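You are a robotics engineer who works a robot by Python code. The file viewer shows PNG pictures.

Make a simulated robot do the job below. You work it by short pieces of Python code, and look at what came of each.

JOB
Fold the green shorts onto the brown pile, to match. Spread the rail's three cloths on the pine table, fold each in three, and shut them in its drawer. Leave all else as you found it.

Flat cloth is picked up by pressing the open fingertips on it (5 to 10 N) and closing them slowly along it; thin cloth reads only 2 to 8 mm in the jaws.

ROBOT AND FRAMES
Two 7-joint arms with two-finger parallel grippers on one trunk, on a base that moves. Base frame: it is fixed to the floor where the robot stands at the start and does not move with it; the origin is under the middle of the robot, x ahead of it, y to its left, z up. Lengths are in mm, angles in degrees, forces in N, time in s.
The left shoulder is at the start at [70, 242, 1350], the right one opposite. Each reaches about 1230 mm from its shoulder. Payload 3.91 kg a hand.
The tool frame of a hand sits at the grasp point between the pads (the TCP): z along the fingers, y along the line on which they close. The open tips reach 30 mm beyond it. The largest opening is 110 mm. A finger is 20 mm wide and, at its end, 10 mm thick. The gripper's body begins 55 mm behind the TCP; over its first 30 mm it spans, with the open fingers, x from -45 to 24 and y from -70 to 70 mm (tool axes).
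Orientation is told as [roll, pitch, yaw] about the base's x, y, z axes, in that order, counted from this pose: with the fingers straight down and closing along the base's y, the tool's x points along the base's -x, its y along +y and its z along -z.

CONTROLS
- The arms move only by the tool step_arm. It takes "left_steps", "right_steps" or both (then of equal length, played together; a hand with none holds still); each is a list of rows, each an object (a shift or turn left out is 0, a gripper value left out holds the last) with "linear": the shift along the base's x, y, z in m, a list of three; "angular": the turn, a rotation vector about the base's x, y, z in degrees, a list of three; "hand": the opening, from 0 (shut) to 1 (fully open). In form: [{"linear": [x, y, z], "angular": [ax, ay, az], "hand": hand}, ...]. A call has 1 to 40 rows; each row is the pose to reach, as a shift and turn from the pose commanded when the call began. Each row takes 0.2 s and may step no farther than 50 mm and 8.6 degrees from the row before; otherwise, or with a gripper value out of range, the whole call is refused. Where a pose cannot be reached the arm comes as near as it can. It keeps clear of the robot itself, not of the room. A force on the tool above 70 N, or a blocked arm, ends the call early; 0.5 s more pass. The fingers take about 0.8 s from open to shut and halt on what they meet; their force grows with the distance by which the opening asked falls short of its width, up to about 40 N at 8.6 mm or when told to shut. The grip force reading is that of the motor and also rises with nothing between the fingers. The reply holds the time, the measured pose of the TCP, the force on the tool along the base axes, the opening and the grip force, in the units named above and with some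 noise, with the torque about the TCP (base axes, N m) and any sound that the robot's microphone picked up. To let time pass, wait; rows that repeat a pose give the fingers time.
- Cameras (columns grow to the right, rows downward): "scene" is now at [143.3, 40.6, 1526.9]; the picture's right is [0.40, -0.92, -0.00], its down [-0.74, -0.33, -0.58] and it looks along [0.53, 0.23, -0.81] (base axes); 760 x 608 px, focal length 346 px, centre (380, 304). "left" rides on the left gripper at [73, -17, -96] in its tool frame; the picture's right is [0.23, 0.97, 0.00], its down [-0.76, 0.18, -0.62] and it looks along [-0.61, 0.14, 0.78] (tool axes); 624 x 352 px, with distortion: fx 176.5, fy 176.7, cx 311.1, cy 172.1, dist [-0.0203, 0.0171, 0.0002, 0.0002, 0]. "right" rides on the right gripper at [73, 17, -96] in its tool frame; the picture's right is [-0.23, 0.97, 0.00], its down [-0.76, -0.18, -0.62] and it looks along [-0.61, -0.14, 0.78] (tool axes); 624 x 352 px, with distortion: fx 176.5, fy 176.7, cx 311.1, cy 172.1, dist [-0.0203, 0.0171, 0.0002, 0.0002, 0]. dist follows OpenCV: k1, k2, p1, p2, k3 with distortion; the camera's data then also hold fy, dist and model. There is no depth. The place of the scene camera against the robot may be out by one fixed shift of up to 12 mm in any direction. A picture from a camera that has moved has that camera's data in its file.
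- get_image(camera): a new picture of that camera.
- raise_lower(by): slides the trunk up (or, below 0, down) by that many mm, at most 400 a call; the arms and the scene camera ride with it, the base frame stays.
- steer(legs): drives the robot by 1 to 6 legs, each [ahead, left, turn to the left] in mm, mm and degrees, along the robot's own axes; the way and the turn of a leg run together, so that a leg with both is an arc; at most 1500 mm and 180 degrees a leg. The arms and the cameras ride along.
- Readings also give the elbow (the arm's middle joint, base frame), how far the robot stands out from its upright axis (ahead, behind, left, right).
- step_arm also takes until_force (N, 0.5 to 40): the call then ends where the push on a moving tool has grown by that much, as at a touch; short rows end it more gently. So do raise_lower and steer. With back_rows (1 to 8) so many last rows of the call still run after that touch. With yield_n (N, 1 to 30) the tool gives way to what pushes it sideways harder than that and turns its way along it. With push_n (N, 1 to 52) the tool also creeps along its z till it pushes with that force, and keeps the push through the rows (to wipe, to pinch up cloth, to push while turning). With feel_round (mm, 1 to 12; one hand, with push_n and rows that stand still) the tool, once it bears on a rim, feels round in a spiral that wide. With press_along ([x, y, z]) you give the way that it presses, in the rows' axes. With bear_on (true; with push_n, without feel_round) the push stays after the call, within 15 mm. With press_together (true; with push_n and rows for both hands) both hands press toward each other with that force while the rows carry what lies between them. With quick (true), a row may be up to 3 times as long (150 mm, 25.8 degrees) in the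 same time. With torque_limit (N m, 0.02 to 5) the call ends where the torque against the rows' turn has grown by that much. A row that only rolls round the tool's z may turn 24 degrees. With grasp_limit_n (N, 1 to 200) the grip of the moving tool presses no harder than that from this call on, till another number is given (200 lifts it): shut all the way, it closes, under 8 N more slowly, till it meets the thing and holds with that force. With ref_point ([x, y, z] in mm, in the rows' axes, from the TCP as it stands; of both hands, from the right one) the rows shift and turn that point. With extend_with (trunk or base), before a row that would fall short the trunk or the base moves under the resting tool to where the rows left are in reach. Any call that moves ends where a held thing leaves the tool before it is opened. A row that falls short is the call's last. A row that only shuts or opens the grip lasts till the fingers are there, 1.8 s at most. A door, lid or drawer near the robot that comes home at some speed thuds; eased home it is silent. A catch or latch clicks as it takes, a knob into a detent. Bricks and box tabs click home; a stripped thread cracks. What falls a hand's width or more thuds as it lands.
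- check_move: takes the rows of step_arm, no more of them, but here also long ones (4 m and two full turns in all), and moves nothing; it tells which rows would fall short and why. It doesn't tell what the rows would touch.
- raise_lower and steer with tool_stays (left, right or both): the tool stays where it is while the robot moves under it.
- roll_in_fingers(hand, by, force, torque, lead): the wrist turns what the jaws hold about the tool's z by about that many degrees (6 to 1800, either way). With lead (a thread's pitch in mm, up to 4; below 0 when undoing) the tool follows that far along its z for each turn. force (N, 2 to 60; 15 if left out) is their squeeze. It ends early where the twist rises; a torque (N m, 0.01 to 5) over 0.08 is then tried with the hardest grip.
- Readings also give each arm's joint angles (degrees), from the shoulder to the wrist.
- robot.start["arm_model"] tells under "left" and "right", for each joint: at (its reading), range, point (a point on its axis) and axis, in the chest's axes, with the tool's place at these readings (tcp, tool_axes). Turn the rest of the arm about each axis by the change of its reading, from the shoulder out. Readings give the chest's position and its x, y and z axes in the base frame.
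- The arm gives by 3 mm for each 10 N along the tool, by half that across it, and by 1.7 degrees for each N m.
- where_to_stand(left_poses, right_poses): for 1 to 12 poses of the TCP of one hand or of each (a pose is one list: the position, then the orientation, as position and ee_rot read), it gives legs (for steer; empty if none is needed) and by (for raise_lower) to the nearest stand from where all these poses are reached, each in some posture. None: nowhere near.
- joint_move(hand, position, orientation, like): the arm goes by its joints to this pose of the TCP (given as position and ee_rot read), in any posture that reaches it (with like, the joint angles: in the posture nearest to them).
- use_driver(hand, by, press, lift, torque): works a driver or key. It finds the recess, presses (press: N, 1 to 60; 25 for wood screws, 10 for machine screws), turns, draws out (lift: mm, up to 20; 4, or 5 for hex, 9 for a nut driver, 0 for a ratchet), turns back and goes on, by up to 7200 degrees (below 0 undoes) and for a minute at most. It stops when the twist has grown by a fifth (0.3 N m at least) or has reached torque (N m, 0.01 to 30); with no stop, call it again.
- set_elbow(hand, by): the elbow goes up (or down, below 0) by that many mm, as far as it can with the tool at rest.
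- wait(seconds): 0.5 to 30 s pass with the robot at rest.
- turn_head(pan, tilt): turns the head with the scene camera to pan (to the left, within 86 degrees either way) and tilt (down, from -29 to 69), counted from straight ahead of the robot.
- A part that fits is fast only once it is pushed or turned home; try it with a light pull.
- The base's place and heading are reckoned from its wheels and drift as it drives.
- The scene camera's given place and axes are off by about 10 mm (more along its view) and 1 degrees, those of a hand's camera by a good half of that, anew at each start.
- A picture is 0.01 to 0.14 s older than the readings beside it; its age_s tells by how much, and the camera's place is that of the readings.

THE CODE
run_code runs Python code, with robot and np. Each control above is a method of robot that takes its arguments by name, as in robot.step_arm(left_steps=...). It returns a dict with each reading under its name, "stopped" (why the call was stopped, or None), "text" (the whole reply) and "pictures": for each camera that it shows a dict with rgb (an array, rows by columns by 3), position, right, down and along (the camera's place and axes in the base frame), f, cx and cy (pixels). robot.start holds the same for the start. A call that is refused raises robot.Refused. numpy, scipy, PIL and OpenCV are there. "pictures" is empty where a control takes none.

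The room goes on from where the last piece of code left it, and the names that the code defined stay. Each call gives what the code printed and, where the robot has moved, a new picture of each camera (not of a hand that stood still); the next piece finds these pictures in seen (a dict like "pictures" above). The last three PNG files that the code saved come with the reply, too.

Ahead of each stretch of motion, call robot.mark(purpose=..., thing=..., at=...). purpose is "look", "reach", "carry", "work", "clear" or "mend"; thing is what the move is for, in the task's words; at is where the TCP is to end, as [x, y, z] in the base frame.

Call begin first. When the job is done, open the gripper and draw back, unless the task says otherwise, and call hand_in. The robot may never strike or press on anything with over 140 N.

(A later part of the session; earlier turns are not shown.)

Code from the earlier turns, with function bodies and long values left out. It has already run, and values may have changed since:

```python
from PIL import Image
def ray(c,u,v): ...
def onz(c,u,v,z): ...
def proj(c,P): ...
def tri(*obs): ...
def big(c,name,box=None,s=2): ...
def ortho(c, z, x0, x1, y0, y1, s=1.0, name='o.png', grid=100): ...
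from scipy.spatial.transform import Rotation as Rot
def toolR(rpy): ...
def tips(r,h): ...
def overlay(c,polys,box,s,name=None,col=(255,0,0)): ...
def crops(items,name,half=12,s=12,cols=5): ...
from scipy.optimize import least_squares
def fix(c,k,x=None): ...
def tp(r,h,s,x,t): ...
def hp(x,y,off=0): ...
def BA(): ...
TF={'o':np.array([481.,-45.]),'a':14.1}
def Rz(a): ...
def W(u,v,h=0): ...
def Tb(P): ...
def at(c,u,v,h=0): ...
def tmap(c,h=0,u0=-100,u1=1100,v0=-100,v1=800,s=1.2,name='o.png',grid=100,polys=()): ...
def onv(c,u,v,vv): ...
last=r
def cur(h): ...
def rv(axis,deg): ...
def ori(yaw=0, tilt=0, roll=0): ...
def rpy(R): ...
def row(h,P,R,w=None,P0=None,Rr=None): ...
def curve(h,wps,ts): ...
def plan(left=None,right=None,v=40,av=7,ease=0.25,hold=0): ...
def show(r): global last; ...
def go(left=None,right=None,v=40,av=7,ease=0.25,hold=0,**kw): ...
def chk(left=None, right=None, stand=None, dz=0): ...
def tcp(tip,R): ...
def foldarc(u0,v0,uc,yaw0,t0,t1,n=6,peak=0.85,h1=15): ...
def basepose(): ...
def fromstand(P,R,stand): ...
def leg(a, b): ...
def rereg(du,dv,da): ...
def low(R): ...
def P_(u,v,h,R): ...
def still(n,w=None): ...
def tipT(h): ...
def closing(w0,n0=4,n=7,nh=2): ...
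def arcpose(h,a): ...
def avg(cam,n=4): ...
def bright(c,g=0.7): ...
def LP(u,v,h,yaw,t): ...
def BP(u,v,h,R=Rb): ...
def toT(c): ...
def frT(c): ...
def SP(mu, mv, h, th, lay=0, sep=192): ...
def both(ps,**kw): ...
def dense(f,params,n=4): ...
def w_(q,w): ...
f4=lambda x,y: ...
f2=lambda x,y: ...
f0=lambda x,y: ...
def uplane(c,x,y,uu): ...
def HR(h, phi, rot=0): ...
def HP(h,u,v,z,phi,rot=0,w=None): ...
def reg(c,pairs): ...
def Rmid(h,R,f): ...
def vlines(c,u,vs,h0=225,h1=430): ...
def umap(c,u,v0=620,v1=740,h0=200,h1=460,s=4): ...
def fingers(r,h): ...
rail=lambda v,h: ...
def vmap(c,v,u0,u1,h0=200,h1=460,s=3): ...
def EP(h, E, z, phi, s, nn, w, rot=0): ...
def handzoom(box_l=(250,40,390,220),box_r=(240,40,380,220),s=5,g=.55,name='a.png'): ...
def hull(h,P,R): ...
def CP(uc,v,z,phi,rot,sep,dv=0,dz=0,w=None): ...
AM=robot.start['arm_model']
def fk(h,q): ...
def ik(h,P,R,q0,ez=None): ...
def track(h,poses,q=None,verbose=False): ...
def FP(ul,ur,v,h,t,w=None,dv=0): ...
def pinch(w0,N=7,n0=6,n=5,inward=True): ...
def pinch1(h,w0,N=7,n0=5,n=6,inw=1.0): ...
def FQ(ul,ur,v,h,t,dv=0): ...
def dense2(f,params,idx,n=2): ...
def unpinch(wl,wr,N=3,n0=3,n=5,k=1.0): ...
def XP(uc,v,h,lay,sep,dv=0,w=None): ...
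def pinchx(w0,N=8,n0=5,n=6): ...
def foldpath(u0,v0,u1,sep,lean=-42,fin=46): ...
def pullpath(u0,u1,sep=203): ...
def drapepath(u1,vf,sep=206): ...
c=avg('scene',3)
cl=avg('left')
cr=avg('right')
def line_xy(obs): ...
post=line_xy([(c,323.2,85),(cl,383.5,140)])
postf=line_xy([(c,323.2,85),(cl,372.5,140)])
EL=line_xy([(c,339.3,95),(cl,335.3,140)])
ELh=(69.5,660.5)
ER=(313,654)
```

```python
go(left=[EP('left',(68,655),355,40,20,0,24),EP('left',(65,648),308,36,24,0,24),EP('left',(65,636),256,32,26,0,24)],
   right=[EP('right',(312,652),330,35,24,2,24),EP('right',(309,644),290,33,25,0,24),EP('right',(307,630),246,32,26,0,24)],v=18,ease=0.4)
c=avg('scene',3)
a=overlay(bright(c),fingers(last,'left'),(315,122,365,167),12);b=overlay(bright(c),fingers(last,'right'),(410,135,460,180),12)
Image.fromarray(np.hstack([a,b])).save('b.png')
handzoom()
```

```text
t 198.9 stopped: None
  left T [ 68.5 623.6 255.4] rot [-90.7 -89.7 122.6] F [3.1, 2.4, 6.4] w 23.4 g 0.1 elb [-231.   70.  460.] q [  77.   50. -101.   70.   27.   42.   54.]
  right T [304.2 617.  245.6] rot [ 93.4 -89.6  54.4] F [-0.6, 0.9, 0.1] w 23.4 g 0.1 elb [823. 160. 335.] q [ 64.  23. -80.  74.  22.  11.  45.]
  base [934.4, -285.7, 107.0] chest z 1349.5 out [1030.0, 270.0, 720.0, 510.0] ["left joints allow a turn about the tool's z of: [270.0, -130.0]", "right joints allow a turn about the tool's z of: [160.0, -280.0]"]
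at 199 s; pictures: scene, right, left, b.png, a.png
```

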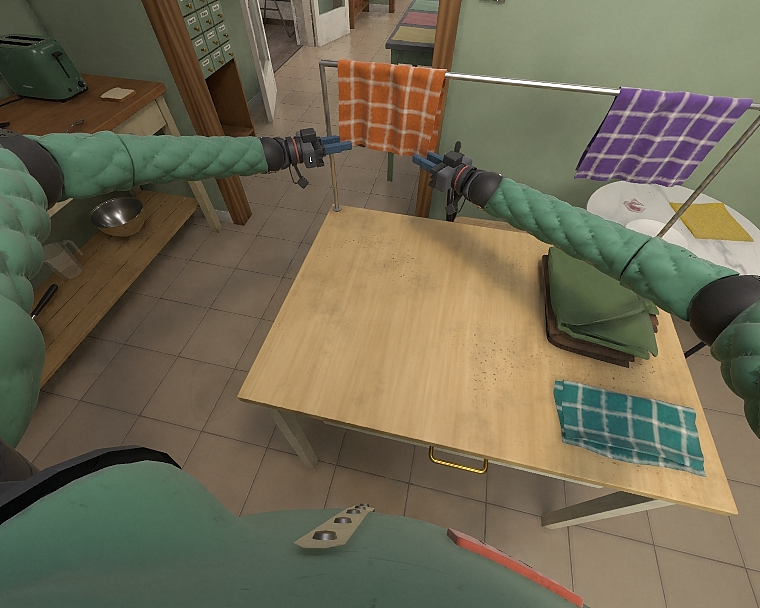

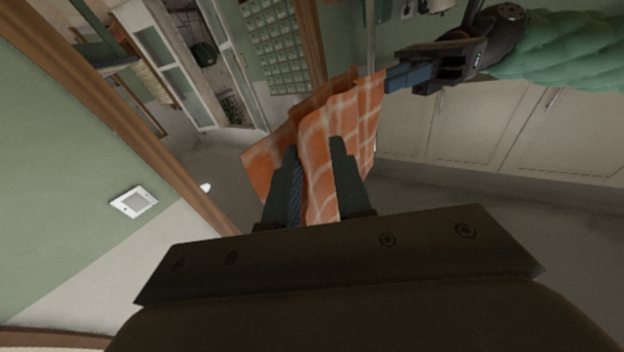

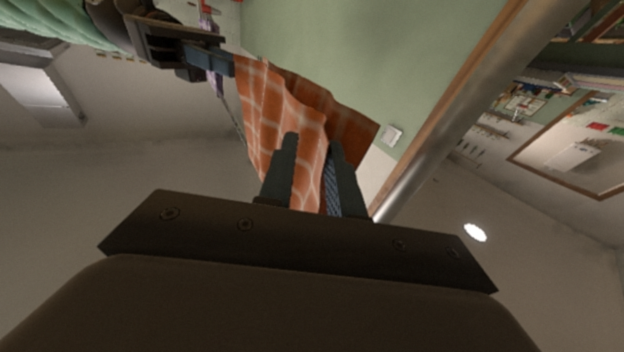

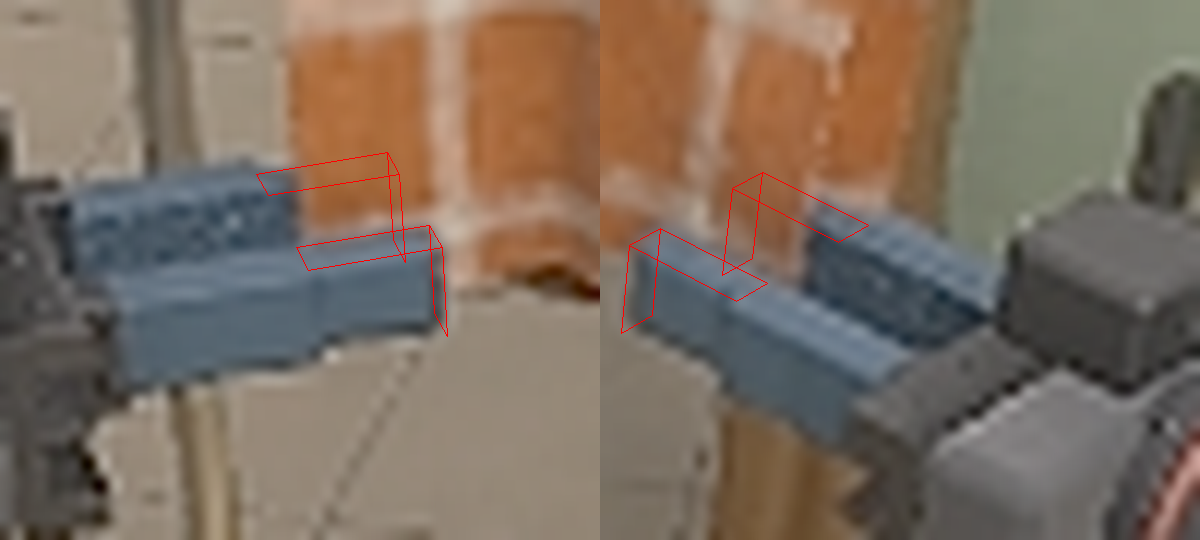

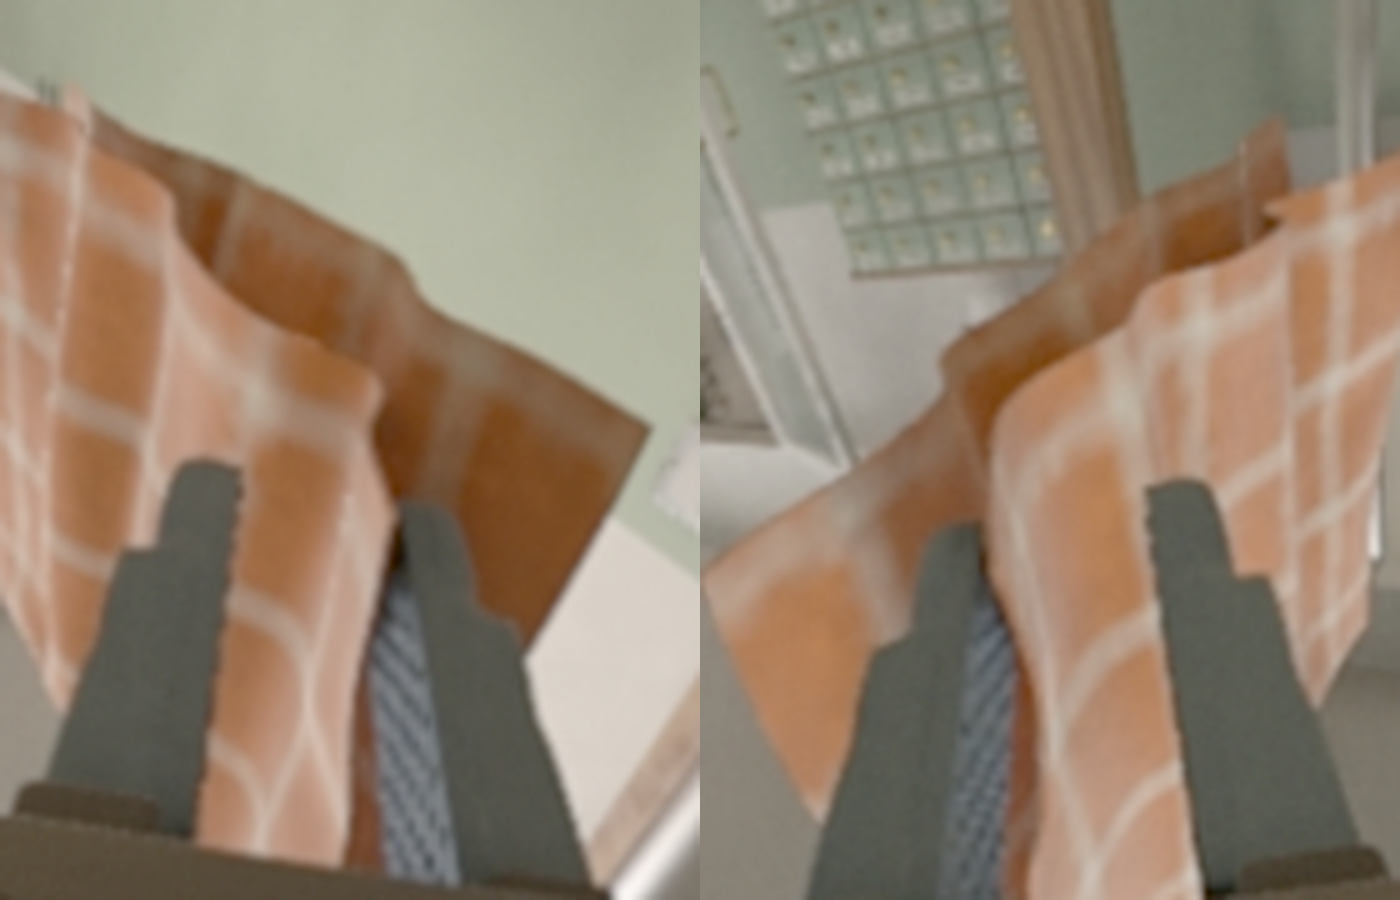

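```python
def shut(El,Er,zl,zr,pl_=32,pr_=32):
    gl=[EP('left',El,zl,pl_,26,0,w) for w in (12,2)];gr=[EP('right',Er,zr,pr_,26,0,w) for w in (12,2)]
    return show(robot.step_arm(left_steps=[row('left',*gl[0])]+[row('left',*gl[1][:2],0)]*2,right_steps=[row('right',*gr[0])]+[row('right',*gr[1][:2],0)]*2))
shut((65,636),(307,630),256,246)
if min(last['left_grip_width'],last['right_grip_width'])>0.8:
    ps=dense2(CP,pullpath(186,178),[0,1,2],2)
    robot.mark(purpose="carry",thing="orange cloth",at=[float(x) for x in CP(178,70,18,52,82,206)[1][0]])
    both(ps,v=30,ease=0.6)
    c=avg('scene',2);big(c,'b.png',(200,0,520,330),3)
```

```text
t 200.4 stopped: None
  left T [ 61.6 632.  256.6] rot [ 139.1  -89.8 -107.2] F [2.8, 2.2, 6.5] w 1.8 g 39.5 elb [-226.   75.  459.] q [  77.   49. -101.   68.   27.   43.   54.]
  right T [310.3 626.6 246.7] rot [ -78.8  -89.7 -133.5] F [-0.8, 0.7, -0.2] w 1.8 g 40.1 elb [821. 163. 342.] q [ 65.  23. -81.  72.  22.  12.  46.]
  base [934.4, -285.8, 107.0] chest z 1349.5 out [1030.0, 270.0, 720.0, 510.0] ["left joints allow a turn about the tool's z of: [270.0, -130.0]", "right joints allow a turn about the tool's z of: [160.0, -280.0]"]
t 204.8 stopped: None
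  left T [ 57.2 388.3 413.3] rot [-47.3 -14.5  89.4] F [1.5, 1.2, 2.5] w 1.8 g 39.8 elb [-302.  -65.  727.] q [ 133.   60. -148.  106.  -22.   42.  173.]
  right T [303.4 382.1 419.9] rot [ 46.6 -13.5  89.8] F [-0.4, 1.0, -0.1] w 1.8 g 40.2 elb [734. 110. 892.] q [ 133.   12. -146.  108.   47.   16.  140.]
  base [934.4, -285.8, 107.0] chest z 1348.8 out [790.0, 270.0, 800.0, 410.0] ['left hand out of reach, approached as far as the arm can: row 15 (row 15: joint 3, 7 at its end (1 is at the shoulder); short by 9.0 mm and 1.0 degrees)', "left joints allow a turn about the tool's z of: [360.0, 0.0]", "right joints allow a turn about the tool's z of: [30.0, -360.0]"]
at 205 s; pictures: scene, right, left, b.png
```

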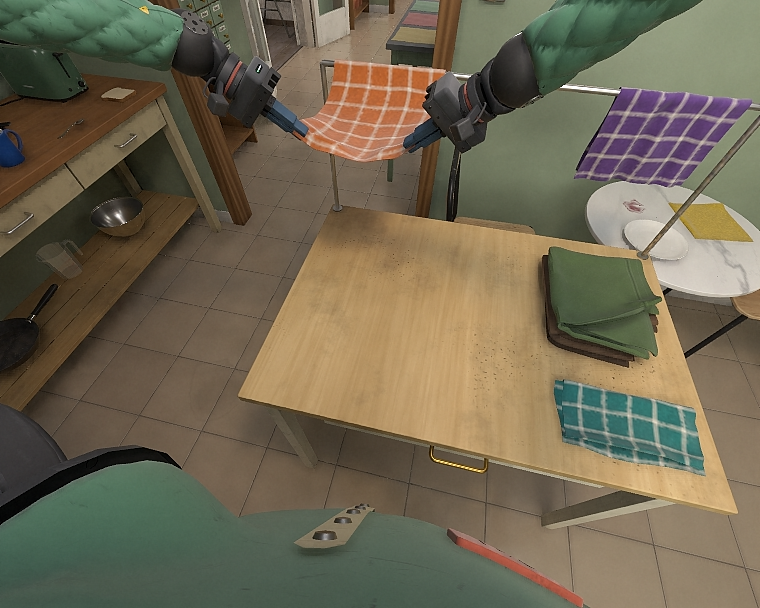

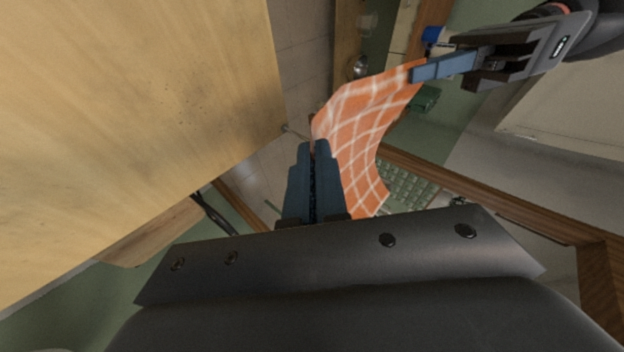

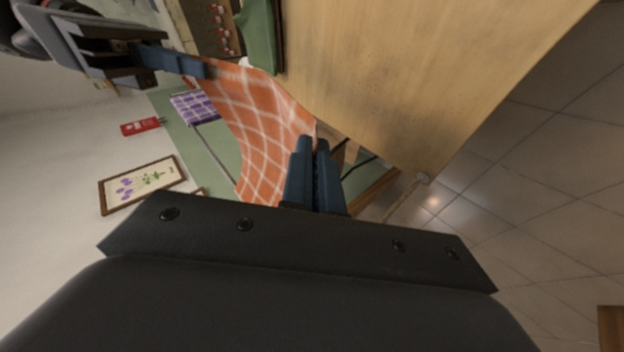

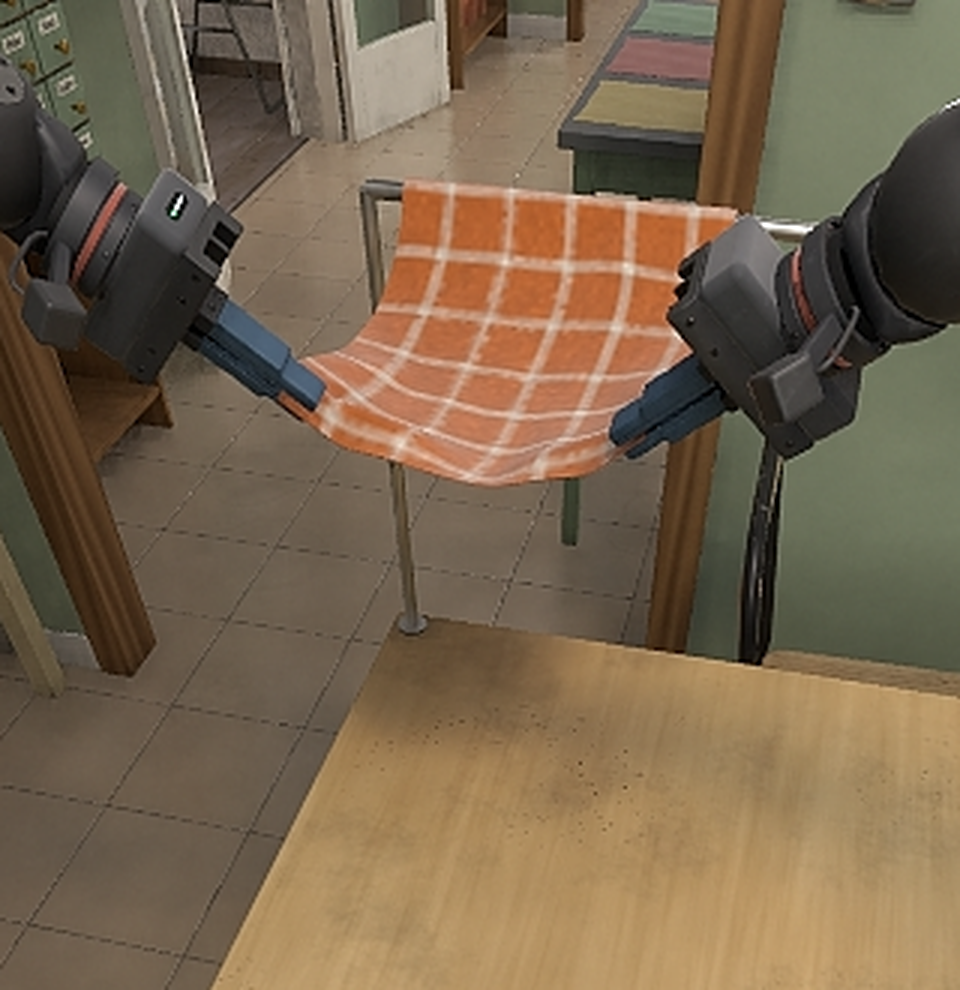

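```python
print(tipT('left'),tipT('right'))
def fkq(h,q):
    a,R=fk(h,q);return Tb(a[3]),Tb(a[5]),R
for h in('left','right'):
    q=np.array(last[h+'_joint angles']);e,w,R=fkq(h,q);f=(w-e)/np.linalg.norm(w-e)
    print(h,'forearm',f.round(2)*100,'tool',(R[:,2]@Rz(TF['a'])).round(2)*100)
    for dq in([0,0,0,0,0,-q[5],0],[0,0,0,0,0,-q[5]-25,0]):
        print('   ',dq[5],(fkq(h,q+dq)[2][:,2]@Rz(TF['a'])).round(2)*100)
def rows_of(prm,v=34,av=7.5,f=CP):
    ps=dense2(f,prm,[0,1,2],2);return plan([q[0] for q in ps],[q[1] for q in ps],v=v,av=av,ease=0.3),ps
now=(180,390,396,44,75,202,0,0)
for name,mid in dict(a=[(179,340,420,44,55,203,0,0),(178,420,440,44,45,203,0,0)],b=[(179,340,420,30,60,203,0,0),(178,420,440,20,50,203,0,0)],
                     c=[(179,330,400,30,75,203,0,0),(178,420,440,15,75,203,0,0)],d=[(179,330,400,55,50,203,0,0),(178,420,440,60,40,203,0,0)]).items():
    l_=mid[-1]
    prm=[now]+mid+[(178,500,430,l_[3],l_[4],203,0,0),(178,275,190,(l_[3]+52)/2,(l_[4]+82)/2,206,0,0),(178,70,18,52,82,206,0,0)]
    pl,ps=rows_of(prm,v=44)
    print(name,len(pl['left_steps']),robot.check_move(**pl)['text'][:330])
    ps=dense2(CP,prm,[0,1,2],5);print('    ',track('left',[q[0] for q in ps]),track('right',[q[1] for q in ps]))
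```

```text
[ 79.3 393.2 391.1] [281.6 387.  397.5]
left forearm [ 45.  82. -36.] tool [ 73.  17. -66.]
    -41.5 [ 50.  78. -38.]
    -66.5 [ 23.  97. -11.]
right forearm [-58.  46. -68.] tool [-73.  17. -67.]
    -15.8 [-58.  39. -71.]
    -40.8 [-26.  69. -68.]
a 29 left hand would fall short: row 3, 4, 5, 20, 21, 22, 23, 24, 25, 26, 27, 28, 29 (row 3: joint 3, 7 at its end (1 is at the shoulder); short by 15.0 mm and 4.0 degrees; another posture of the arm reaches the last pose; with extend_with the robot looks for a place from which the rows are in reach)
     (array([  94.,   77., -147.,  123.,  -55.,   15.,  172.]), np.float64(16.7)) (array([  85.,   18., -135.,  125.,   10.,  -34.,  149.]), np.float64(0.1))
b 30 left hand would fall short: row 27, 28, 29, 30 (row 27: joint 3, 7 at its end (1 is at the shoulder); short by 23.0 mm and 3.0 degrees; another posture of the arm reaches the last pose; with extend_with the robot looks for a place from which the rows are in reach)
     (array([  94.,   77., -147.,  123.,  -55.,   15.,  172.]), np.float64(16.7)) (array([  73.,   27., -122.,  125.,   23.,  -38.,  125.]), np.float64(0.1))
c 29 left hand would fall short: row 26, 27, 28, 29 (row 26: joint 3, 7 at its end (1 is at the shoulder); short by 23.0 mm and 2.0 degrees; another posture of the arm reaches the last pose; with extend_with the robot looks for a place from which the rows are in reach)
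     (array([  94.,   77., -147.,  123.,  -55.,   15.,  172.]), np.float64(16.7)) (array([  94.,    7., -147.,  124.,  164.,   32.,    5.]), np.float64(10.5))
d 31 left hand would fall short: row 1, 2, 3, 4, 5, 6, 7, 8, 9, 10, 11, 12, 13, 14, 15, 16, 17, 18, 19, 20, 21, 22, 23, 24, 25, 26, 27, 28, 29, 30, 31 (row 1: joint 3, 7 at its end (1 is at the shoulder); short by 9.0 mm and 2.0 degrees; another posture of the arm reaches the last pose; with extend_with the robot looks for a place fr
     (array([  94.,   77., -147.,  123.,  -55.,   15.,  172.]), np.float64(34.2)) (array([  89.,   14., -139.,  125.,    3.,  -33.,  161.]), np.float64(0.1))
at 205 s; pictures: scene
```

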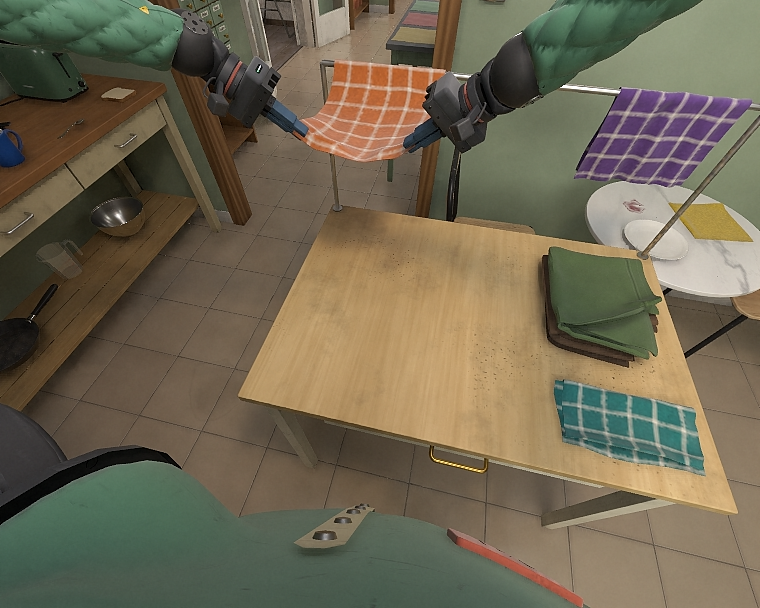

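```python
import time
print(AM['left']['range'],AM['right']['range'])
print({k:v for k,v in last.items() if k not in('pictures','text')})
c=avg('scene',3);big(c,'s.png') if False else None
```

```text
[[-66.0, 170.0], [-23.0, 147.0], [-147.0, 147.0], [2.0, 144.0], [-164.0, 164.0], [-115.0, 115.0], [-172.0, 172.0]] [[-66.0, 170.0], [-23.0, 147.0], [-147.0, 147.0], [2.0, 144.0], [-164.0, 164.0], [-115.0, 115.0], [-172.0, 172.0]]
{'stopped': None, 'time_s': 204.8, 'left_position': [383.3, 334.1, 1210.3], 'left_ee_rot': [-47.3, -14.5, 107.0], 'left_wrist_force': [1.5, 1.2, 2.5], 'left_ft_torque': [-0.15, 0.29, -0.11], 'left_grip_width': 1.8, 'left_grip_force': 39.8, 'left_joint angles': [133.2, 60.0, -147.5, 106.1, -22.1, 41.5, 173.2], 'left_elbow': [178.0, -206.0, 1524.0], 'left hand out of reach, approached as far as the arm can': 'row 15 (row 15: joint 3, 7 at its end (1 is at the shoulder); short by 9.0 mm and 1.0 degrees)', 'right_position': [619.9, 402.5, 1216.9], 'right_ee_rot': [46.6, -13.5, 107.4], 'right_wrist_force': [-0.4, 1.0, -0.1], 'right_ft_torque': [-0.09, 0.0, 0.12], 'right_grip_width': 1.8, 'right_grip_force': 40.2, 'right_joint angles': [132.7, 11.9, -146.0, 108.2, 47.4, 15.8, 140.4], 'right_elbow': [1113.0, 273.0, 1689.0], "left joints allow a turn about the tool's z of": [360.0, 0.0], "right joints allow a turn about the tool's z of": [30.0, -360.0], 'trunk travel left (down, up)': [-795.0, 145.0], 'robot x, y, heading': [934.4, -285.8, 107.0], 'stands out': [790.0, 270.0, 800.0, 410.0], 'chest position': [928.6, -276.9, 1348.8], 'chest axes': [[-0.2943, 0.9557, -0.0088], [-0.9557, -0.2944, -0.0034], [-0.0058, 0.0074, 1.0]], 'head pan, tilt': [12.1, 52.0]}
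at 205 s; pictures: none, as the robot has not moved
```

```python
c=avg('scene',3);big(bright(c),'s.png',s=1.6)
l=avg('left',2);r=avg('right',2)
Image.fromarray(np.vstack([bright(l)['rgb'],bright(r)['rgb']])).resize((936,1056)).save('h.png')
```

```text
at 205 s; pictures: s.png, h.png
```

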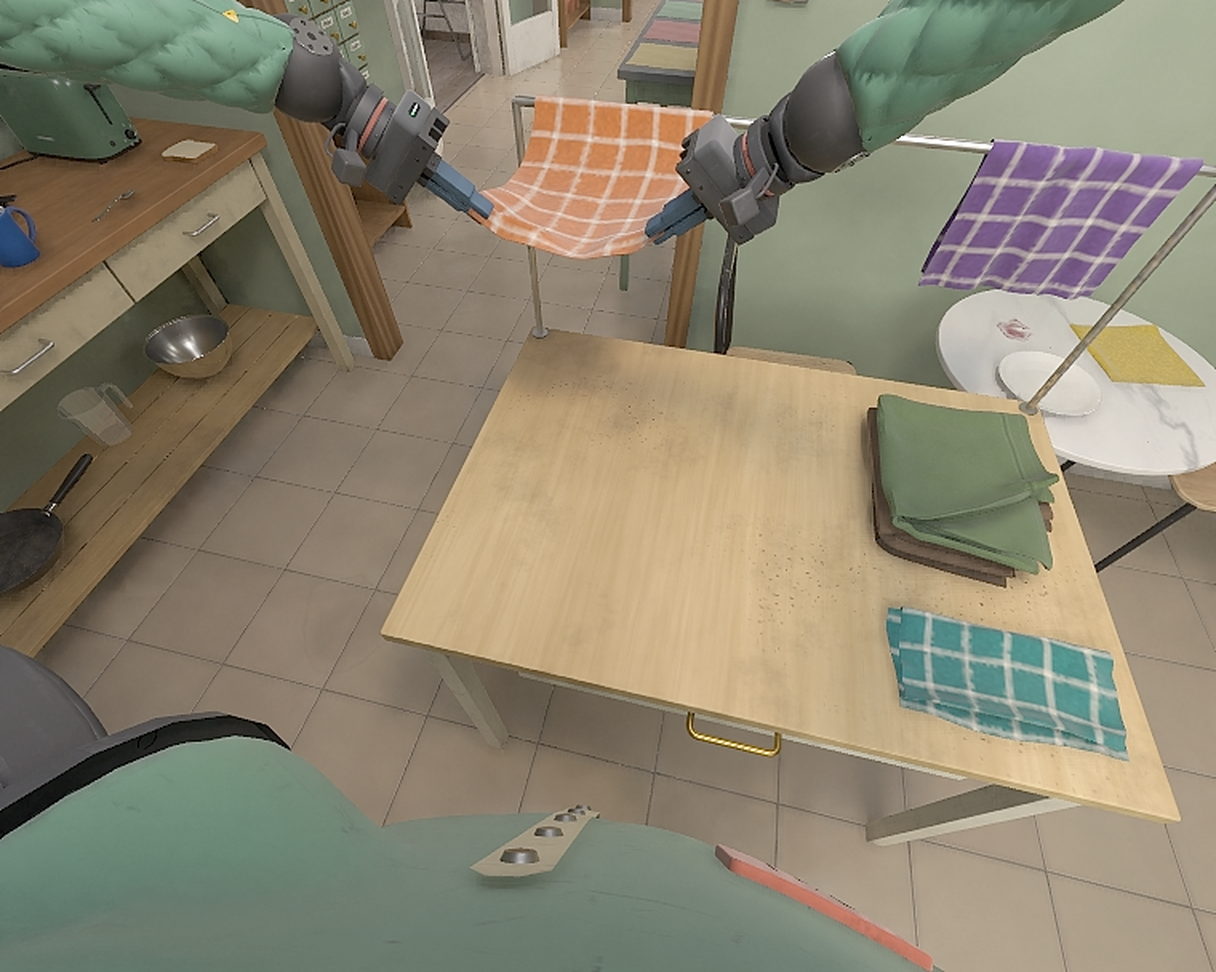

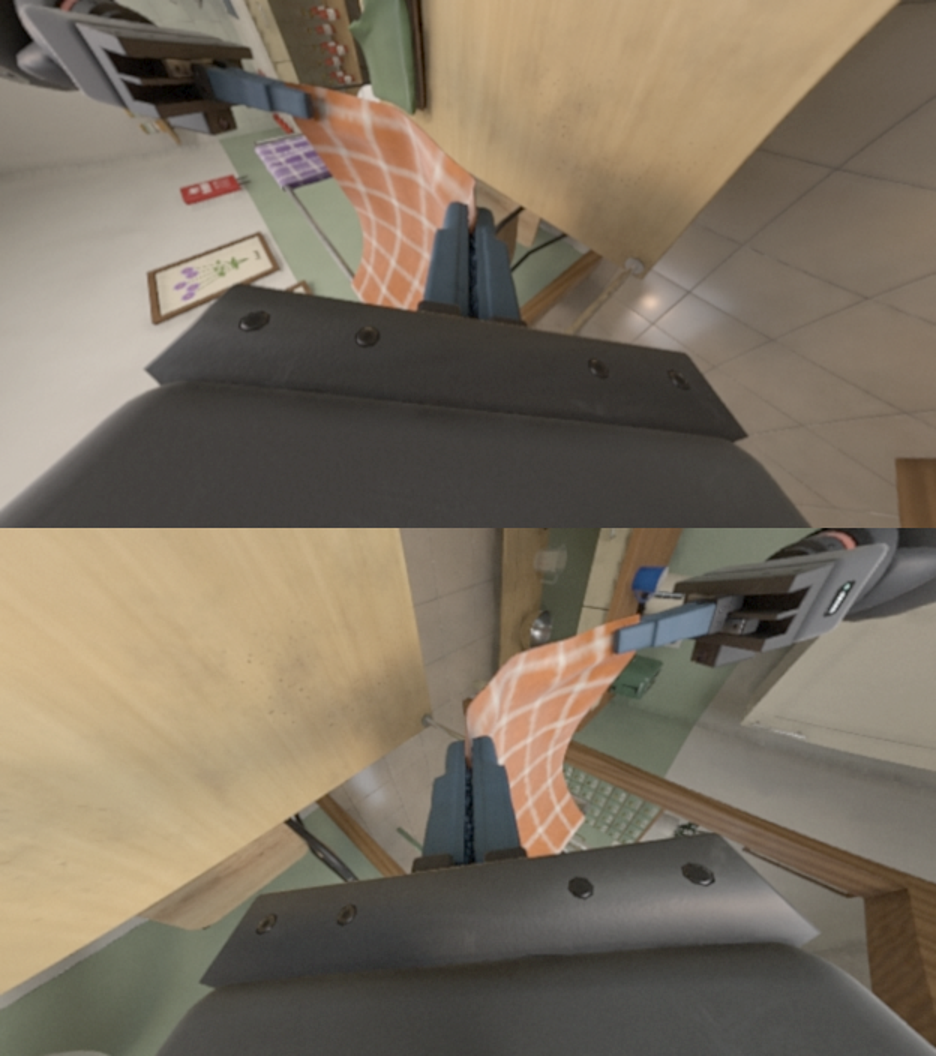

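```python
for h in ('left','right'):
    q=np.array(last[h+'_joint angles']);P,R,_=cur(h)
    print(h,Tb(fk(h,q)[0][3]).round())
    for ez in range(int(Tb(fk(h,q)[0][3])[2]),200,-50):
        q,e,el=ik(h,P,R,q,ez);print(ez,q.round(),round(e,1),el.round())
```

```text
left [-302.  -62.  726.]
726 [ 132.   59. -147.  104.  -21.   42.  172.] 0.0 [-299.  -54.  723.]
676 [ 131.   60. -147.  104.  -21.   42.  172.] 0.4 [-300.  -55.  721.]
626 [ 131.   60. -146.  104.  -21.   42.  172.] 0.8 [-301.  -55.  719.]
576 [ 131.   60. -146.  104.  -22.   42.  172.] 1.3 [-301.  -55.  718.]
526 [ 131.   60. -146.  104.  -22.   42.  172.] 1.7 [-302.  -56.  716.]
476 [ 130.   60. -145.  104.  -22.   42.  172.] 2.1 [-303.  -56.  715.]
426 [ 130.   60. -145.  104.  -22.   43.  172.] 2.6 [-303.  -56.  713.]
376 [ 130.   61. -145.  104.  -22.   43.  172.] 3.0 [-304.  -56.  712.]
326 [ 130.   61. -144.  104.  -22.   43.  172.] 3.5 [-305.  -57.  710.]
276 [ 130.   61. -144.  104.  -22.   43.  172.] 3.9 [-305.  -57.  708.]
226 [ 129.   61. -144.  104.  -22.   43.  172.] 4.4 [-306.  -57.  707.]
right [734. 112. 891.]
891 [ 132.   10. -147.  107.   49.   17.  140.] 0.0 [721. 116. 889.]
841 [ 127.   17. -138.  107.   11.   12.  172.] 0.0 [781. 134. 843.]
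791 [ 127.   17. -138.  107.   11.   12.  172.] 0.3 [782. 134. 843.]
741 [ 127.   18. -138.  107.   11.   12.  172.] 0.7 [783. 135. 842.]
691 [ 126.   18. -138.  107.   11.   12.  172.] 1.0 [784. 135. 841.]
641 [ 126.   18. -138.  107.   11.   12.  172.] 1.4 [785. 135. 840.]
591 [ 126.   18. -138.  107.   11.   12.  172.] 1.7 [786. 136. 839.]
541 [ 126.   18. -138.  107.   11.   12.  172.] 2.0 [786. 136. 838.]
491 [ 126.   18. -138.  107.   11.   12.  172.] 2.4 [787. 136. 837.]
441 [ 126.   18. -138.  107.   10.   12.  172.] 2.7 [788. 137. 836.]
391 [ 126.   18. -138.  107.   10.   12.  172.] 3.1 [789. 137. 835.]
341 [ 126.   18. -137.  107.   10.   12.  172.] 3.4 [790. 137. 834.]
291 [ 126.   18. -137.  107.   10.   12.  172.] 3.7 [791. 138. 833.]
241 [ 126.   19. -137.  107.   10.   12.  172.] 4.1 [792. 138. 832.]
at 205 s; pictures: none, as the robot has not moved
```

```python
now=(180,390,396,44,75,202,0,0)
def clear(p):
    return hull(*p[:2],24) if True else None
try:
    H=hull(*CP(178,70,18,52,82,206)[0][:2],24);print(np.shape(H))
except Exception as e: print(e)
```

```text
The truth value of an array with more than one element is ambiguous. Use a.any() or a.all()
at 205 s; pictures: none, as the robot has not moved
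```

```python
def margins(h,q): 
    lo,hi=np.array(AM[h]['range']).T;return np.minimum(q-lo,hi-q).min().round()
def ikm(h,P,R,q0):
    lo,hi=np.array(AM[h]['range']).T;mid=(lo+hi)/2;hw=(hi-lo)/2
    def f(q):
        a,Rq=fk(h,q);return np.concatenate([a[-1]-P,np.degrees(Rot.from_matrix(Rq@R.T).as_rotvec())*3,((q-mid)/hw)**5*1.0])
    s=least_squares(f,np.clip(q0,lo+1e-3,hi-1e-3),bounds=(lo,hi));return s.x.round(),round(np.linalg.norm(s.fun[:6]),1),Tb(fk(h,s.x)[0][3]).round()
for uc in (178,467):
  for phi,rot in [(52,82),(52,70),(52,60),(45,70),(45,60),(60,60),(60,50),(70,60),(70,45)]:
    L,Rr=CP(uc,70,18,phi,rot,206)
    print(uc,phi,rot,'clear',hull('left',*L[:2])[:,2].min().round(),ikm('left',*L[:2],np.array([110,60,-140,120,-40,30,150.])),ikm('right',*Rr[:2],np.array([110,30,-140,120,47,16,140.]))[:2])
```

```text
178 52 82 clear 38.0 (array([  94.,   77., -147.,  123.,  -55.,   15.,  172.]), np.float64(16.7), array([-367., -152.,  530.])) (array([ 28.,  32., -73., 125.,  37., -61.,  76.]), np.float64(0.0))
178 52 70 clear 32.0 (array([  92.,   80., -147.,  126.,  -66.,    5.,  172.]), np.float64(12.1), array([-373., -176.,  524.])) (array([ 21.,  31., -70., 127.,  23., -61.,  71.]), np.float64(0.0))
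178 52 60 clear 27.0 (array([  6.,  84., -58., 128.,  53., -10.,  40.]), np.float64(0.0), array([-379., -265.,  464.])) (array([ 12.,  30., -65., 128.,  12., -58.,  64.]), np.float64(0.0))
178 45 70 clear 20.0 (array([  70.,   83., -123.,  124.,  -55.,   11.,  160.]), np.float64(0.0), array([-377., -208.,  499.])) (array([ 15.,  32., -64., 126.,  28., -53.,  62.]), np.float64(0.0))
178 45 60 clear 15.0 (array([  49.,   84., -104.,  125.,  -28.,    5.,  123.]), np.float64(0.0), array([-379., -231.,  487.])) (array([ 10.,  31., -61., 126.,  19., -50.,  57.]), np.float64(0.0))
178 60 60 clear 39.0 (array([  5.,  83., -57., 131.,  26., -20.,  66.]), np.float64(0.0), array([-378., -265.,  458.])) (array([ 17.,  28., -70., 128.,   7., -69.,  70.]), np.float64(0.0))
178 60 50 clear 31.0 (array([ -6.,  82., -50., 131.,  -9., -17.,  92.]), np.float64(0.0), array([-377., -279.,  450.])) (array([  4.,  24., -61., 128.,  -5., -63.,  57.]), np.float64(0.0))
178 70 60 clear 54.0 (array([  4.,  81., -55., 135.,  17., -34.,  74.]), np.float64(0.0), array([-374., -264.,  437.])) (array([ 23.,  25., -77., 128.,   3., -81.,  77.]), np.float64(0.0))
178 70 45 clear 25.0 (array([ -6.,  80., -52., 134., -20., -33.,  96.]), np.float64(0.0), array([-372., -284.,  427.])) (array([ -5.,  17., -56., 127., -20., -69.,  51.]), np.float64(0.0))
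467 52 82 clear 38.0 (array([ 21.,  49., -64., 130.,  47., -54.,  65.]), np.float64(0.0), array([-233., -147.,  205.])) (array([ 14.,  64., -56., 130.,  62., -44.,  48.]), np.float64(0.0))
467 52 70 clear 32.0 (array([ 12.,  49., -59., 133.,  33., -51.,  62.]), np.float64(0.0), array([-228., -194.,  183.])) (array([  9.,  65., -55., 132.,  47., -37.,  51.]), np.float64(0.0))
467 52 60 clear 27.0 (array([  7.,  48., -56., 133.,  21., -47.,  60.]), np.float64(0.0), array([-225., -229.,  171.])) (array([  7.,  66., -56., 133.,  30., -30.,  58.]), np.float64(0.0))
467 45 70 clear 20.0 (array([  9.,  49., -55., 131.,  41., -43.,  53.]), np.float64(0.0), array([-235., -215.,  185.])) (array([  9.,  67., -55., 130.,  60., -29.,  39.]), np.float64(0.0))
467 45 60 clear 15.0 (array([  6.,  50., -56., 131.,  29., -38.,  54.]), np.float64(0.0), array([-237., -234.,  183.])) (array([  7.,  67., -57., 131.,  44., -22.,  45.]), np.float64(0.0))
467 60 60 clear 39.0 (array([ 10.,  46., -61., 135.,  13., -58.,  67.]), np.float64(0.0), array([-212., -208.,  163.])) (array([  7.,  64., -56., 136.,  21., -42.,  65.]), np.float64(0.0))
467 60 50 clear 31.0 (array([  3.,  45., -57., 135.,   1., -53.,  64.]), np.float64(0.0), array([-204., -253.,  149.])) (array([  3.,  64., -56., 136.,   3., -37.,  72.]), np.float64(0.0))
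467 70 60 clear 54.0 (array([ 18.,  44., -70., 136.,   7., -71.,  75.]), np.float64(0.0), array([-195., -157.,  163.])) (array([  9.,  61., -59., 138.,  14., -56.,  70.]), np.float64(0.0))
467 70 45 clear 25.0 (array([ -4.,  38., -54., 135., -12., -62.,  61.]), np.float64(0.0), array([-155., -302.,  107.])) (array([  1.,  60., -57., 137., -10., -50.,  76.]), np.float64(0.0))
at 205 s; pictures: none, as the robot has not moved
```

```python
def brief(t,n=330): return t.replace('\n',' | ')[:n]
def cand(p1,r1,p2,r2,uc=178):
    return [now,(179,338,425,(44+p1)/2,(75+r1)/2,203,0,0),(uc,420,443,p1,r1,203,0,0),(uc,515,438,p1,r1,203,0,0),(uc,485,385,p1,r1,206,0,0),(uc,275,190,(p1+p2)/2,(r1+r2)/2,206,0,0),(uc,70,18,p2,r2,206,0,0)]
for a in [(50,55,56,60),(50,45,56,60),(55,45,58,62),(58,35,58,62),(45,50,52,58),(55,55,60,60),(60,25,56,65)]:
    prm=cand(*a);pl,ps=rows_of(prm,v=44)
    print(a,len(pl['left_steps']),brief(robot.check_move(**pl)['text']))
```

```text
(50, 55, 56, 60) 24 left hand would fall short: row 1, 2, 3, 4, 5, 14, 15, 16, 17, 18, 19, 20, 21, 22, 23, 24 (row 1: joint 3, 7 at its end (1 is at the shoulder); short by 21.0 mm and 3.0 degrees; another posture of the arm reaches the last pose; with extend_with the robot looks for a place from which the rows are in reach)
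(50, 45, 56, 60) 25 left hand would fall short: row 1, 2, 3, 4, 5, 6, 15, 16, 17, 18, 19, 20, 21, 22, 23, 24, 25 (row 1: joint 3, 7 at its end (1 is at the shoulder); short by 19.0 mm and 3.0 degrees; another posture of the arm reaches the last pose; with extend_with the robot looks for a place from which the rows are in reach)
(55, 45, 58, 62) 26 left hand would fall short: row 1, 2, 3, 4, 5, 6, 7, 8, 13, 14, 15, 16, 17, 18, 19, 20, 21, 22, 23, 24, 25, 26 (row 1: joint 3, 7 at its end (1 is at the shoulder); short by 21.0 mm and 3.0 degrees; another posture of the arm reaches the last pose; with extend_with the robot looks for a place from which the rows are in reach)
(58, 35, 58, 62) 28 left hand would fall short: row 1, 2, 3, 4, 5, 6, 7, 8, 9, 10, 12, 13, 14, 15, 16, 17, 18, 19, 20, 21, 22, 23, 24, 25, 26, 27, 28 (row 1: joint 3, 7 at its end (1 is at the shoulder); short by 12.0 mm and 2.0 degrees; another posture of the arm reaches the last pose; with extend_with the robot looks for a place from which the ro
(45, 50, 52, 58) 25 left hand would fall short: row 1, 2, 3, 4, 18, 19, 20, 21, 22, 23, 24 (row 1: joint 3, 7 at its end (1 is at the shoulder); short by 21.0 mm and 3.0 degrees; another posture of the arm reaches the last pose; with extend_with the robot looks for a place from which the rows are in reach)
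(55, 55, 60, 60) 25 left hand would fall short: row 1, 2, 3, 4, 5, 6, 7, 11, 12, 13, 14, 15, 16, 17, 18, 19, 20, 21, 22, 23, 24, 25 (row 1: joint 3, 7 at its end (1 is at the shoulder); short by 26.0 mm and 3.0 degrees; another posture of the arm reaches the last pose; with extend_with the robot looks for a place from which the rows are in reach)
(60, 25, 56, 65) 28 left hand would fall short: row 1, 2, 3, 4, 5, 6, 7, 8, 9, 10, 11, 12, 13, 14 (row 1: joint 3, 7 at its end (1 is at the shoulder); short by 10.0 mm and 2.0 degrees; another posture of the arm reaches the last pose; with extend_with the robot looks for a place from which the rows are in reach)
at 205 s; pictures: scene
```

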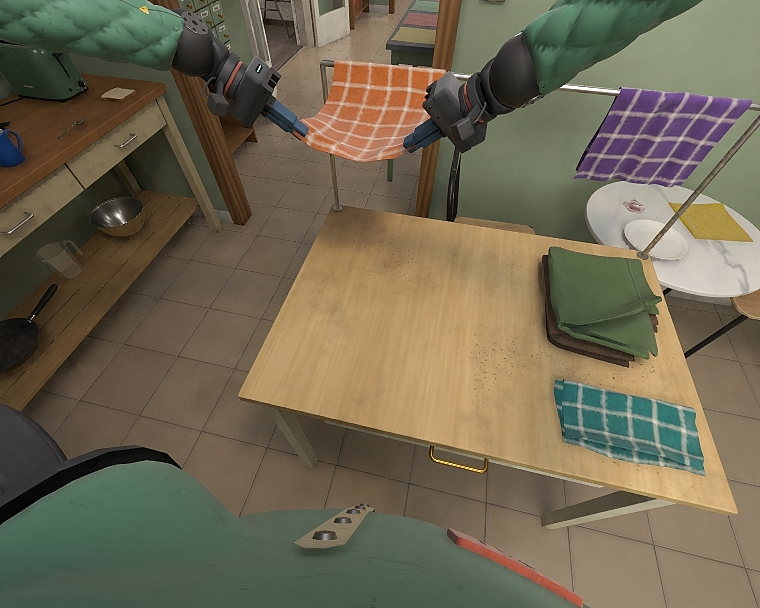

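```python
import re
rng=np.random.default_rng(1)
def cand2(x,uc=178):
    pa,ra,pb,rb,pc,rc,pd,rd,pe,re_=x
    return [now,(179,338,422,pa,ra,203,0,0),(uc,420,443,pb,rb,203,0,0),(uc,515,438,pc,rc,203,0,0),(uc,485,385,pc,rc,206,0,0),(uc,275,190,pd,rd,206,0,0),(uc,70,18,pe,re_,206,0,0)]
def nshort(t):
    n=0
    for m in re.finditer(r'fall short: row ([0-9, ]+)',t): n+=len([a for a in m.group(1).split(',') if a.strip()])
    return n
res=[];t0=time.time()
for x in [(32,58,32,45,35,35,45,45,52,58),(32,58,35,40,42,25,50,40,55,60),(32,58,38,35,50,20,55,40,55,62),(32,58,30,50,30,45,38,50,48,58),(32,58,36,42,45,30,52,35,56,56),(30,56,40,30,55,15,56,40,54,65),(32,58,34,42,40,30,50,30,56,52),(32,58,34,42,40,20,52,25,56,55)]:
    pl,ps=rows_of(cand2(x),v=44);t=robot.check_move(**pl)['text'];print(x,len(pl['left_steps']),nshort(t),brief(t,200))
print(time.time()-t0)
```

```text
(32, 58, 32, 45, 35, 35, 45, 45, 52, 58) 26 0 every row is in reach
(32, 58, 35, 40, 42, 25, 50, 40, 55, 60) 26 0 every row is in reach
(32, 58, 38, 35, 50, 20, 55, 40, 55, 62) 27 0 every row is in reach
(32, 58, 30, 50, 30, 45, 38, 50, 48, 58) 26 0 every row is in reach
(32, 58, 36, 42, 45, 30, 52, 35, 56, 56) 26 0 every row is in reach
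(30, 56, 40, 30, 55, 15, 56, 40, 54, 65) 28 0 every row is in reach
(32, 58, 34, 42, 40, 30, 50, 30, 56, 52) 26 0 every row is in reach
(32, 58, 34, 42, 40, 20, 52, 25, 56, 55) 28 0 every row is in reach
1.118410348892212
at 205 s; pictures: scene
```

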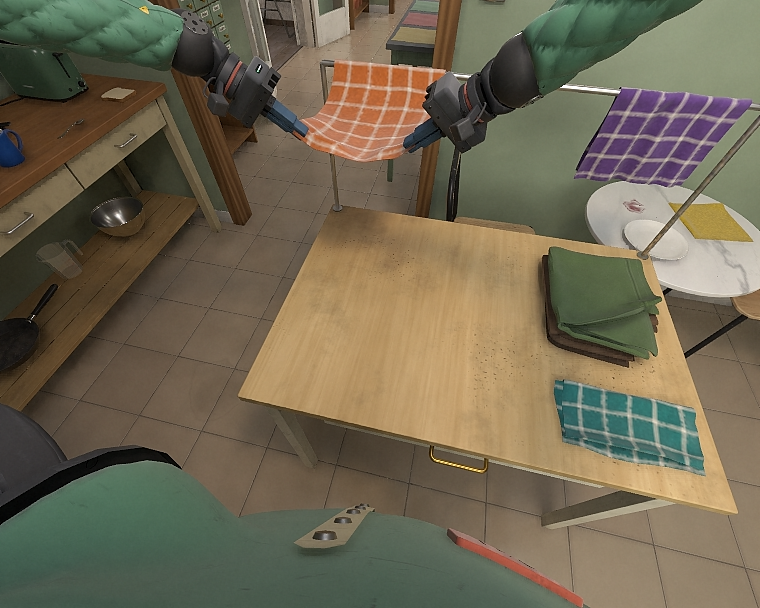

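```python
def follow(pe,re_,uc=178):
    return [CP(uc,70,22,pe,re_,290),CP(uc,100,70,70,78,260),XP(uc,170,45,0,204),XP(uc,170,8,0,204),XP(uc,90,200,-15,204),XP(uc,5,290,-30,204),XP(uc,130,222,-20,204),XP(uc,226,126,-4,204),XP(uc,135,58,29,204),XP(uc,70,15,46,204)]
def full(x):
    pl,ps=rows_of(cand2(x),v=44);fo=follow(*x[-2:])
    n=len(pl['left_steps'])
    pl2={'left_steps':pl['left_steps']+[row('left',*q[0][:2]) for q in fo],'right_steps':pl['right_steps']+[row('right',*q[1][:2]) for q in fo]}
    try: t=robot.check_move(**pl2)['text']
    except Exception as e: t=str(e)
    print(x,n,nshort(t),brief(t,260))
for x in [(32,58,32,45,35,35,45,45,52,58),(32,58,35,40,42,25,50,40,55,60),(32,58,38,35,50,20,55,40,55,62),(30,56,40,30,55,15,56,40,54,65),(32,58,34,42,40,30,50,30,56,52),(32,58,34,42,40,20,52,25,56,55),(32,58,35,40,42,25,52,40,54,75),(32,58,38,35,50,20,55,45,52,80),(32,58,34,42,40,20,54,30,54,75)]: full(x)
```

```text
(32, 58, 32, 45, 35, 35, 45, 45, 52, 58) 26 1 left hand would fall short: row 28 (row 28: joint 3 at its end (1 is at the shoulder); short by 71.0 mm and 27.0 degrees; another posture of the arm reaches the last pose; with extend_with the robot looks for a place from which the rows are in reach)
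(32, 58, 35, 40, 42, 25, 50, 40, 55, 60) 26 0 every row is in reach
(32, 58, 38, 35, 50, 20, 55, 40, 55, 62) 27 0 every row is in reach
(30, 56, 40, 30, 55, 15, 56, 40, 54, 65) 28 0 every row is in reach
(32, 58, 34, 42, 40, 30, 50, 30, 56, 52) 26 0 every row is in reach
(32, 58, 34, 42, 40, 20, 52, 25, 56, 55) 28 0 every row is in reach
(32, 58, 35, 40, 42, 25, 52, 40, 54, 75) 26 0 every row is in reach
(32, 58, 38, 35, 50, 20, 55, 45, 52, 80) 27 0 every row is in reach
(32, 58, 34, 42, 40, 20, 54, 30, 54, 75) 28 0 every row is in reach
at 205 s; pictures: scene
```

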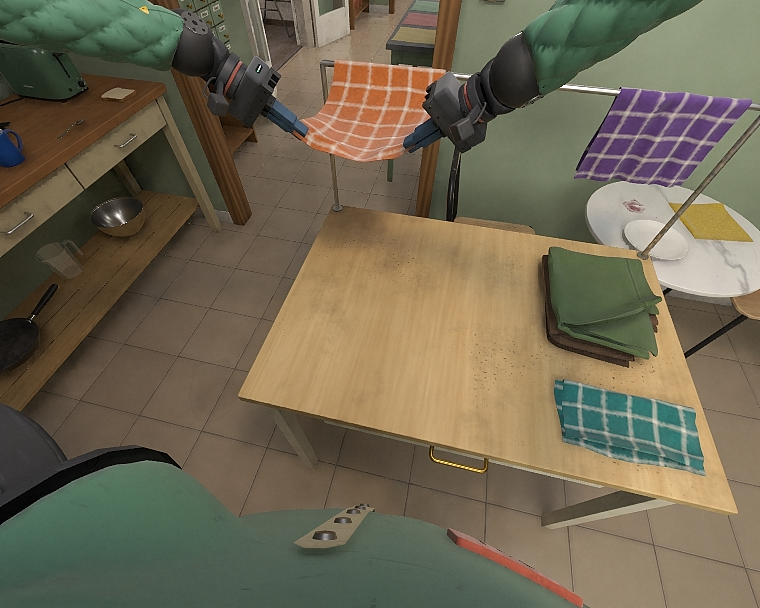

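```python
X=(32,58,35,40,42,25,52,40,54,75);PR=cand2(X)
pl,ps=rows_of(PR[:4],v=36)
t=robot.check_move(**pl)['text'];print(len(pl['left_steps']),brief(t))
if nshort(t)==0:
    robot.mark(purpose='carry',thing='orange cloth',at=[float(x) for x in ps[-1][0][0]])
    show(robot.step_arm(**pl));print(tipT('left'),tipT('right'))
```

```text
10 every row is in reach
t 208.3 stopped: None
  left T [ 54.6 499.6 444.9] rot [-48.7 -64.7  90.9] F [2.4, 1.6, 5.1] w 1.8 g 40.0 elb [-327.  -57.  601.] q [ 105.   67. -114.  102.  -16.   17.  125.]
  right T [302.3 499.6 444. ] rot [ 48.5 -64.7  89.9] F [-0.1, 0.5, -0.3] w 1.8 g 39.8 elb [891. 173. 627.] q [ 100.   31. -108.  104.   13.  -18.  107.]
  base [934.4, -285.7, 107.0] chest z 1349.6 out [900.0, 270.0, 820.0, 570.0] ["left joints allow a turn about the tool's z of: [340.0, -90.0]", "right joints allow a turn about the tool's z of: [180.0, -360.0]"]
[ 76.9 517.8 427.4] [279.8 517.6 426.5]
at 209 s; pictures: scene, right, left
```

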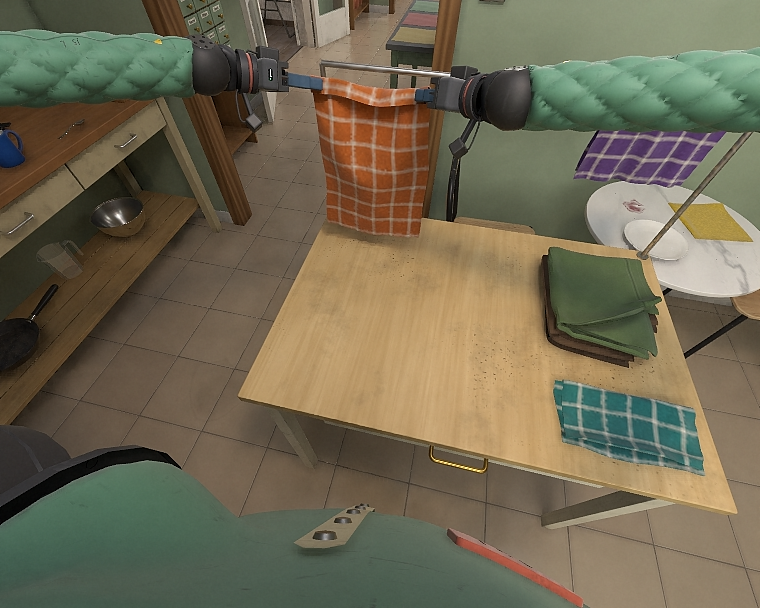

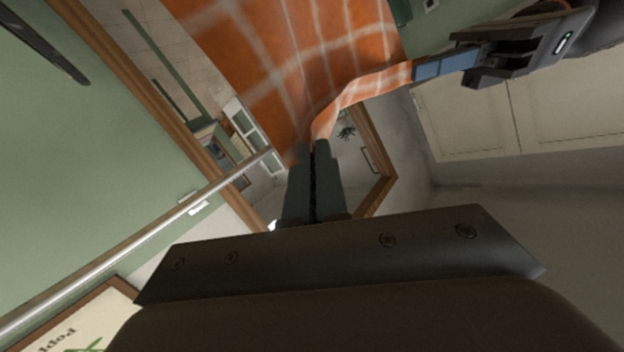

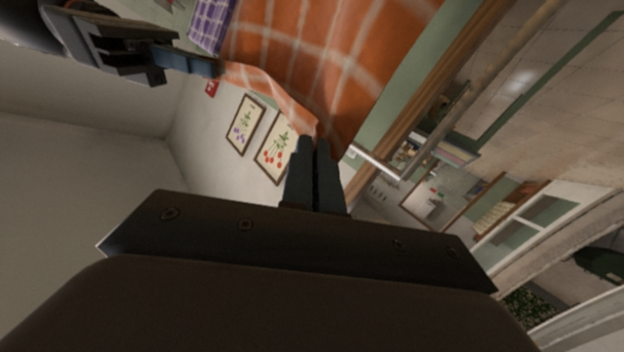

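```python
def full2(prm,fo,v=36):
    pl,ps=rows_of(prm,v=v);n=len(pl['left_steps'])
    pl2={'left_steps':pl['left_steps']+[row('left',*q[0][:2]) for q in fo],'right_steps':pl['right_steps']+[row('right',*q[1][:2]) for q in fo]}
    t=robot.check_move(**pl2)['text'];return n,nshort(t),brief(t,260)
def dr(pd,rd,pe,re_,uc=178,vf=70): return [(uc,515,438,42,25,203,0,0),(uc,vf+415,380,43,26,206,0,0),(uc,vf+205,186,pd,rd,206,0,0),(uc,vf,18,pe,re_,206,0,0)]
for a in [(52,40,54,75),(52,40,52,80),(50,42,52,78),(54,35,54,75),(52,35,52,80)]:
    print(a,full2(dr(*a),follow(*a[2:])))
c=avg('scene',2)
for px in [(327,221),(419,237)]:
    print([at(c,*px,h).round() for h in (20,40,60)])
```

```text
(52, 40, 54, 75) (20, 0, 'every row is in reach')
(52, 40, 52, 80) (20, 0, 'every row is in reach')
(50, 42, 52, 78) (20, 0, 'every row is in reach')
(54, 35, 54, 75) (20, 0, 'every row is in reach')
(52, 35, 52, 80) (20, 0, 'every row is in reach')
[array([ 22., 585.,  20.]), array([ 31., 562.,  40.]), array([ 41., 539.,  60.])]
[array([315., 579.,  20.]), array([316., 556.,  40.]), array([318., 534.,  60.])]
at 211 s; pictures: scene
```

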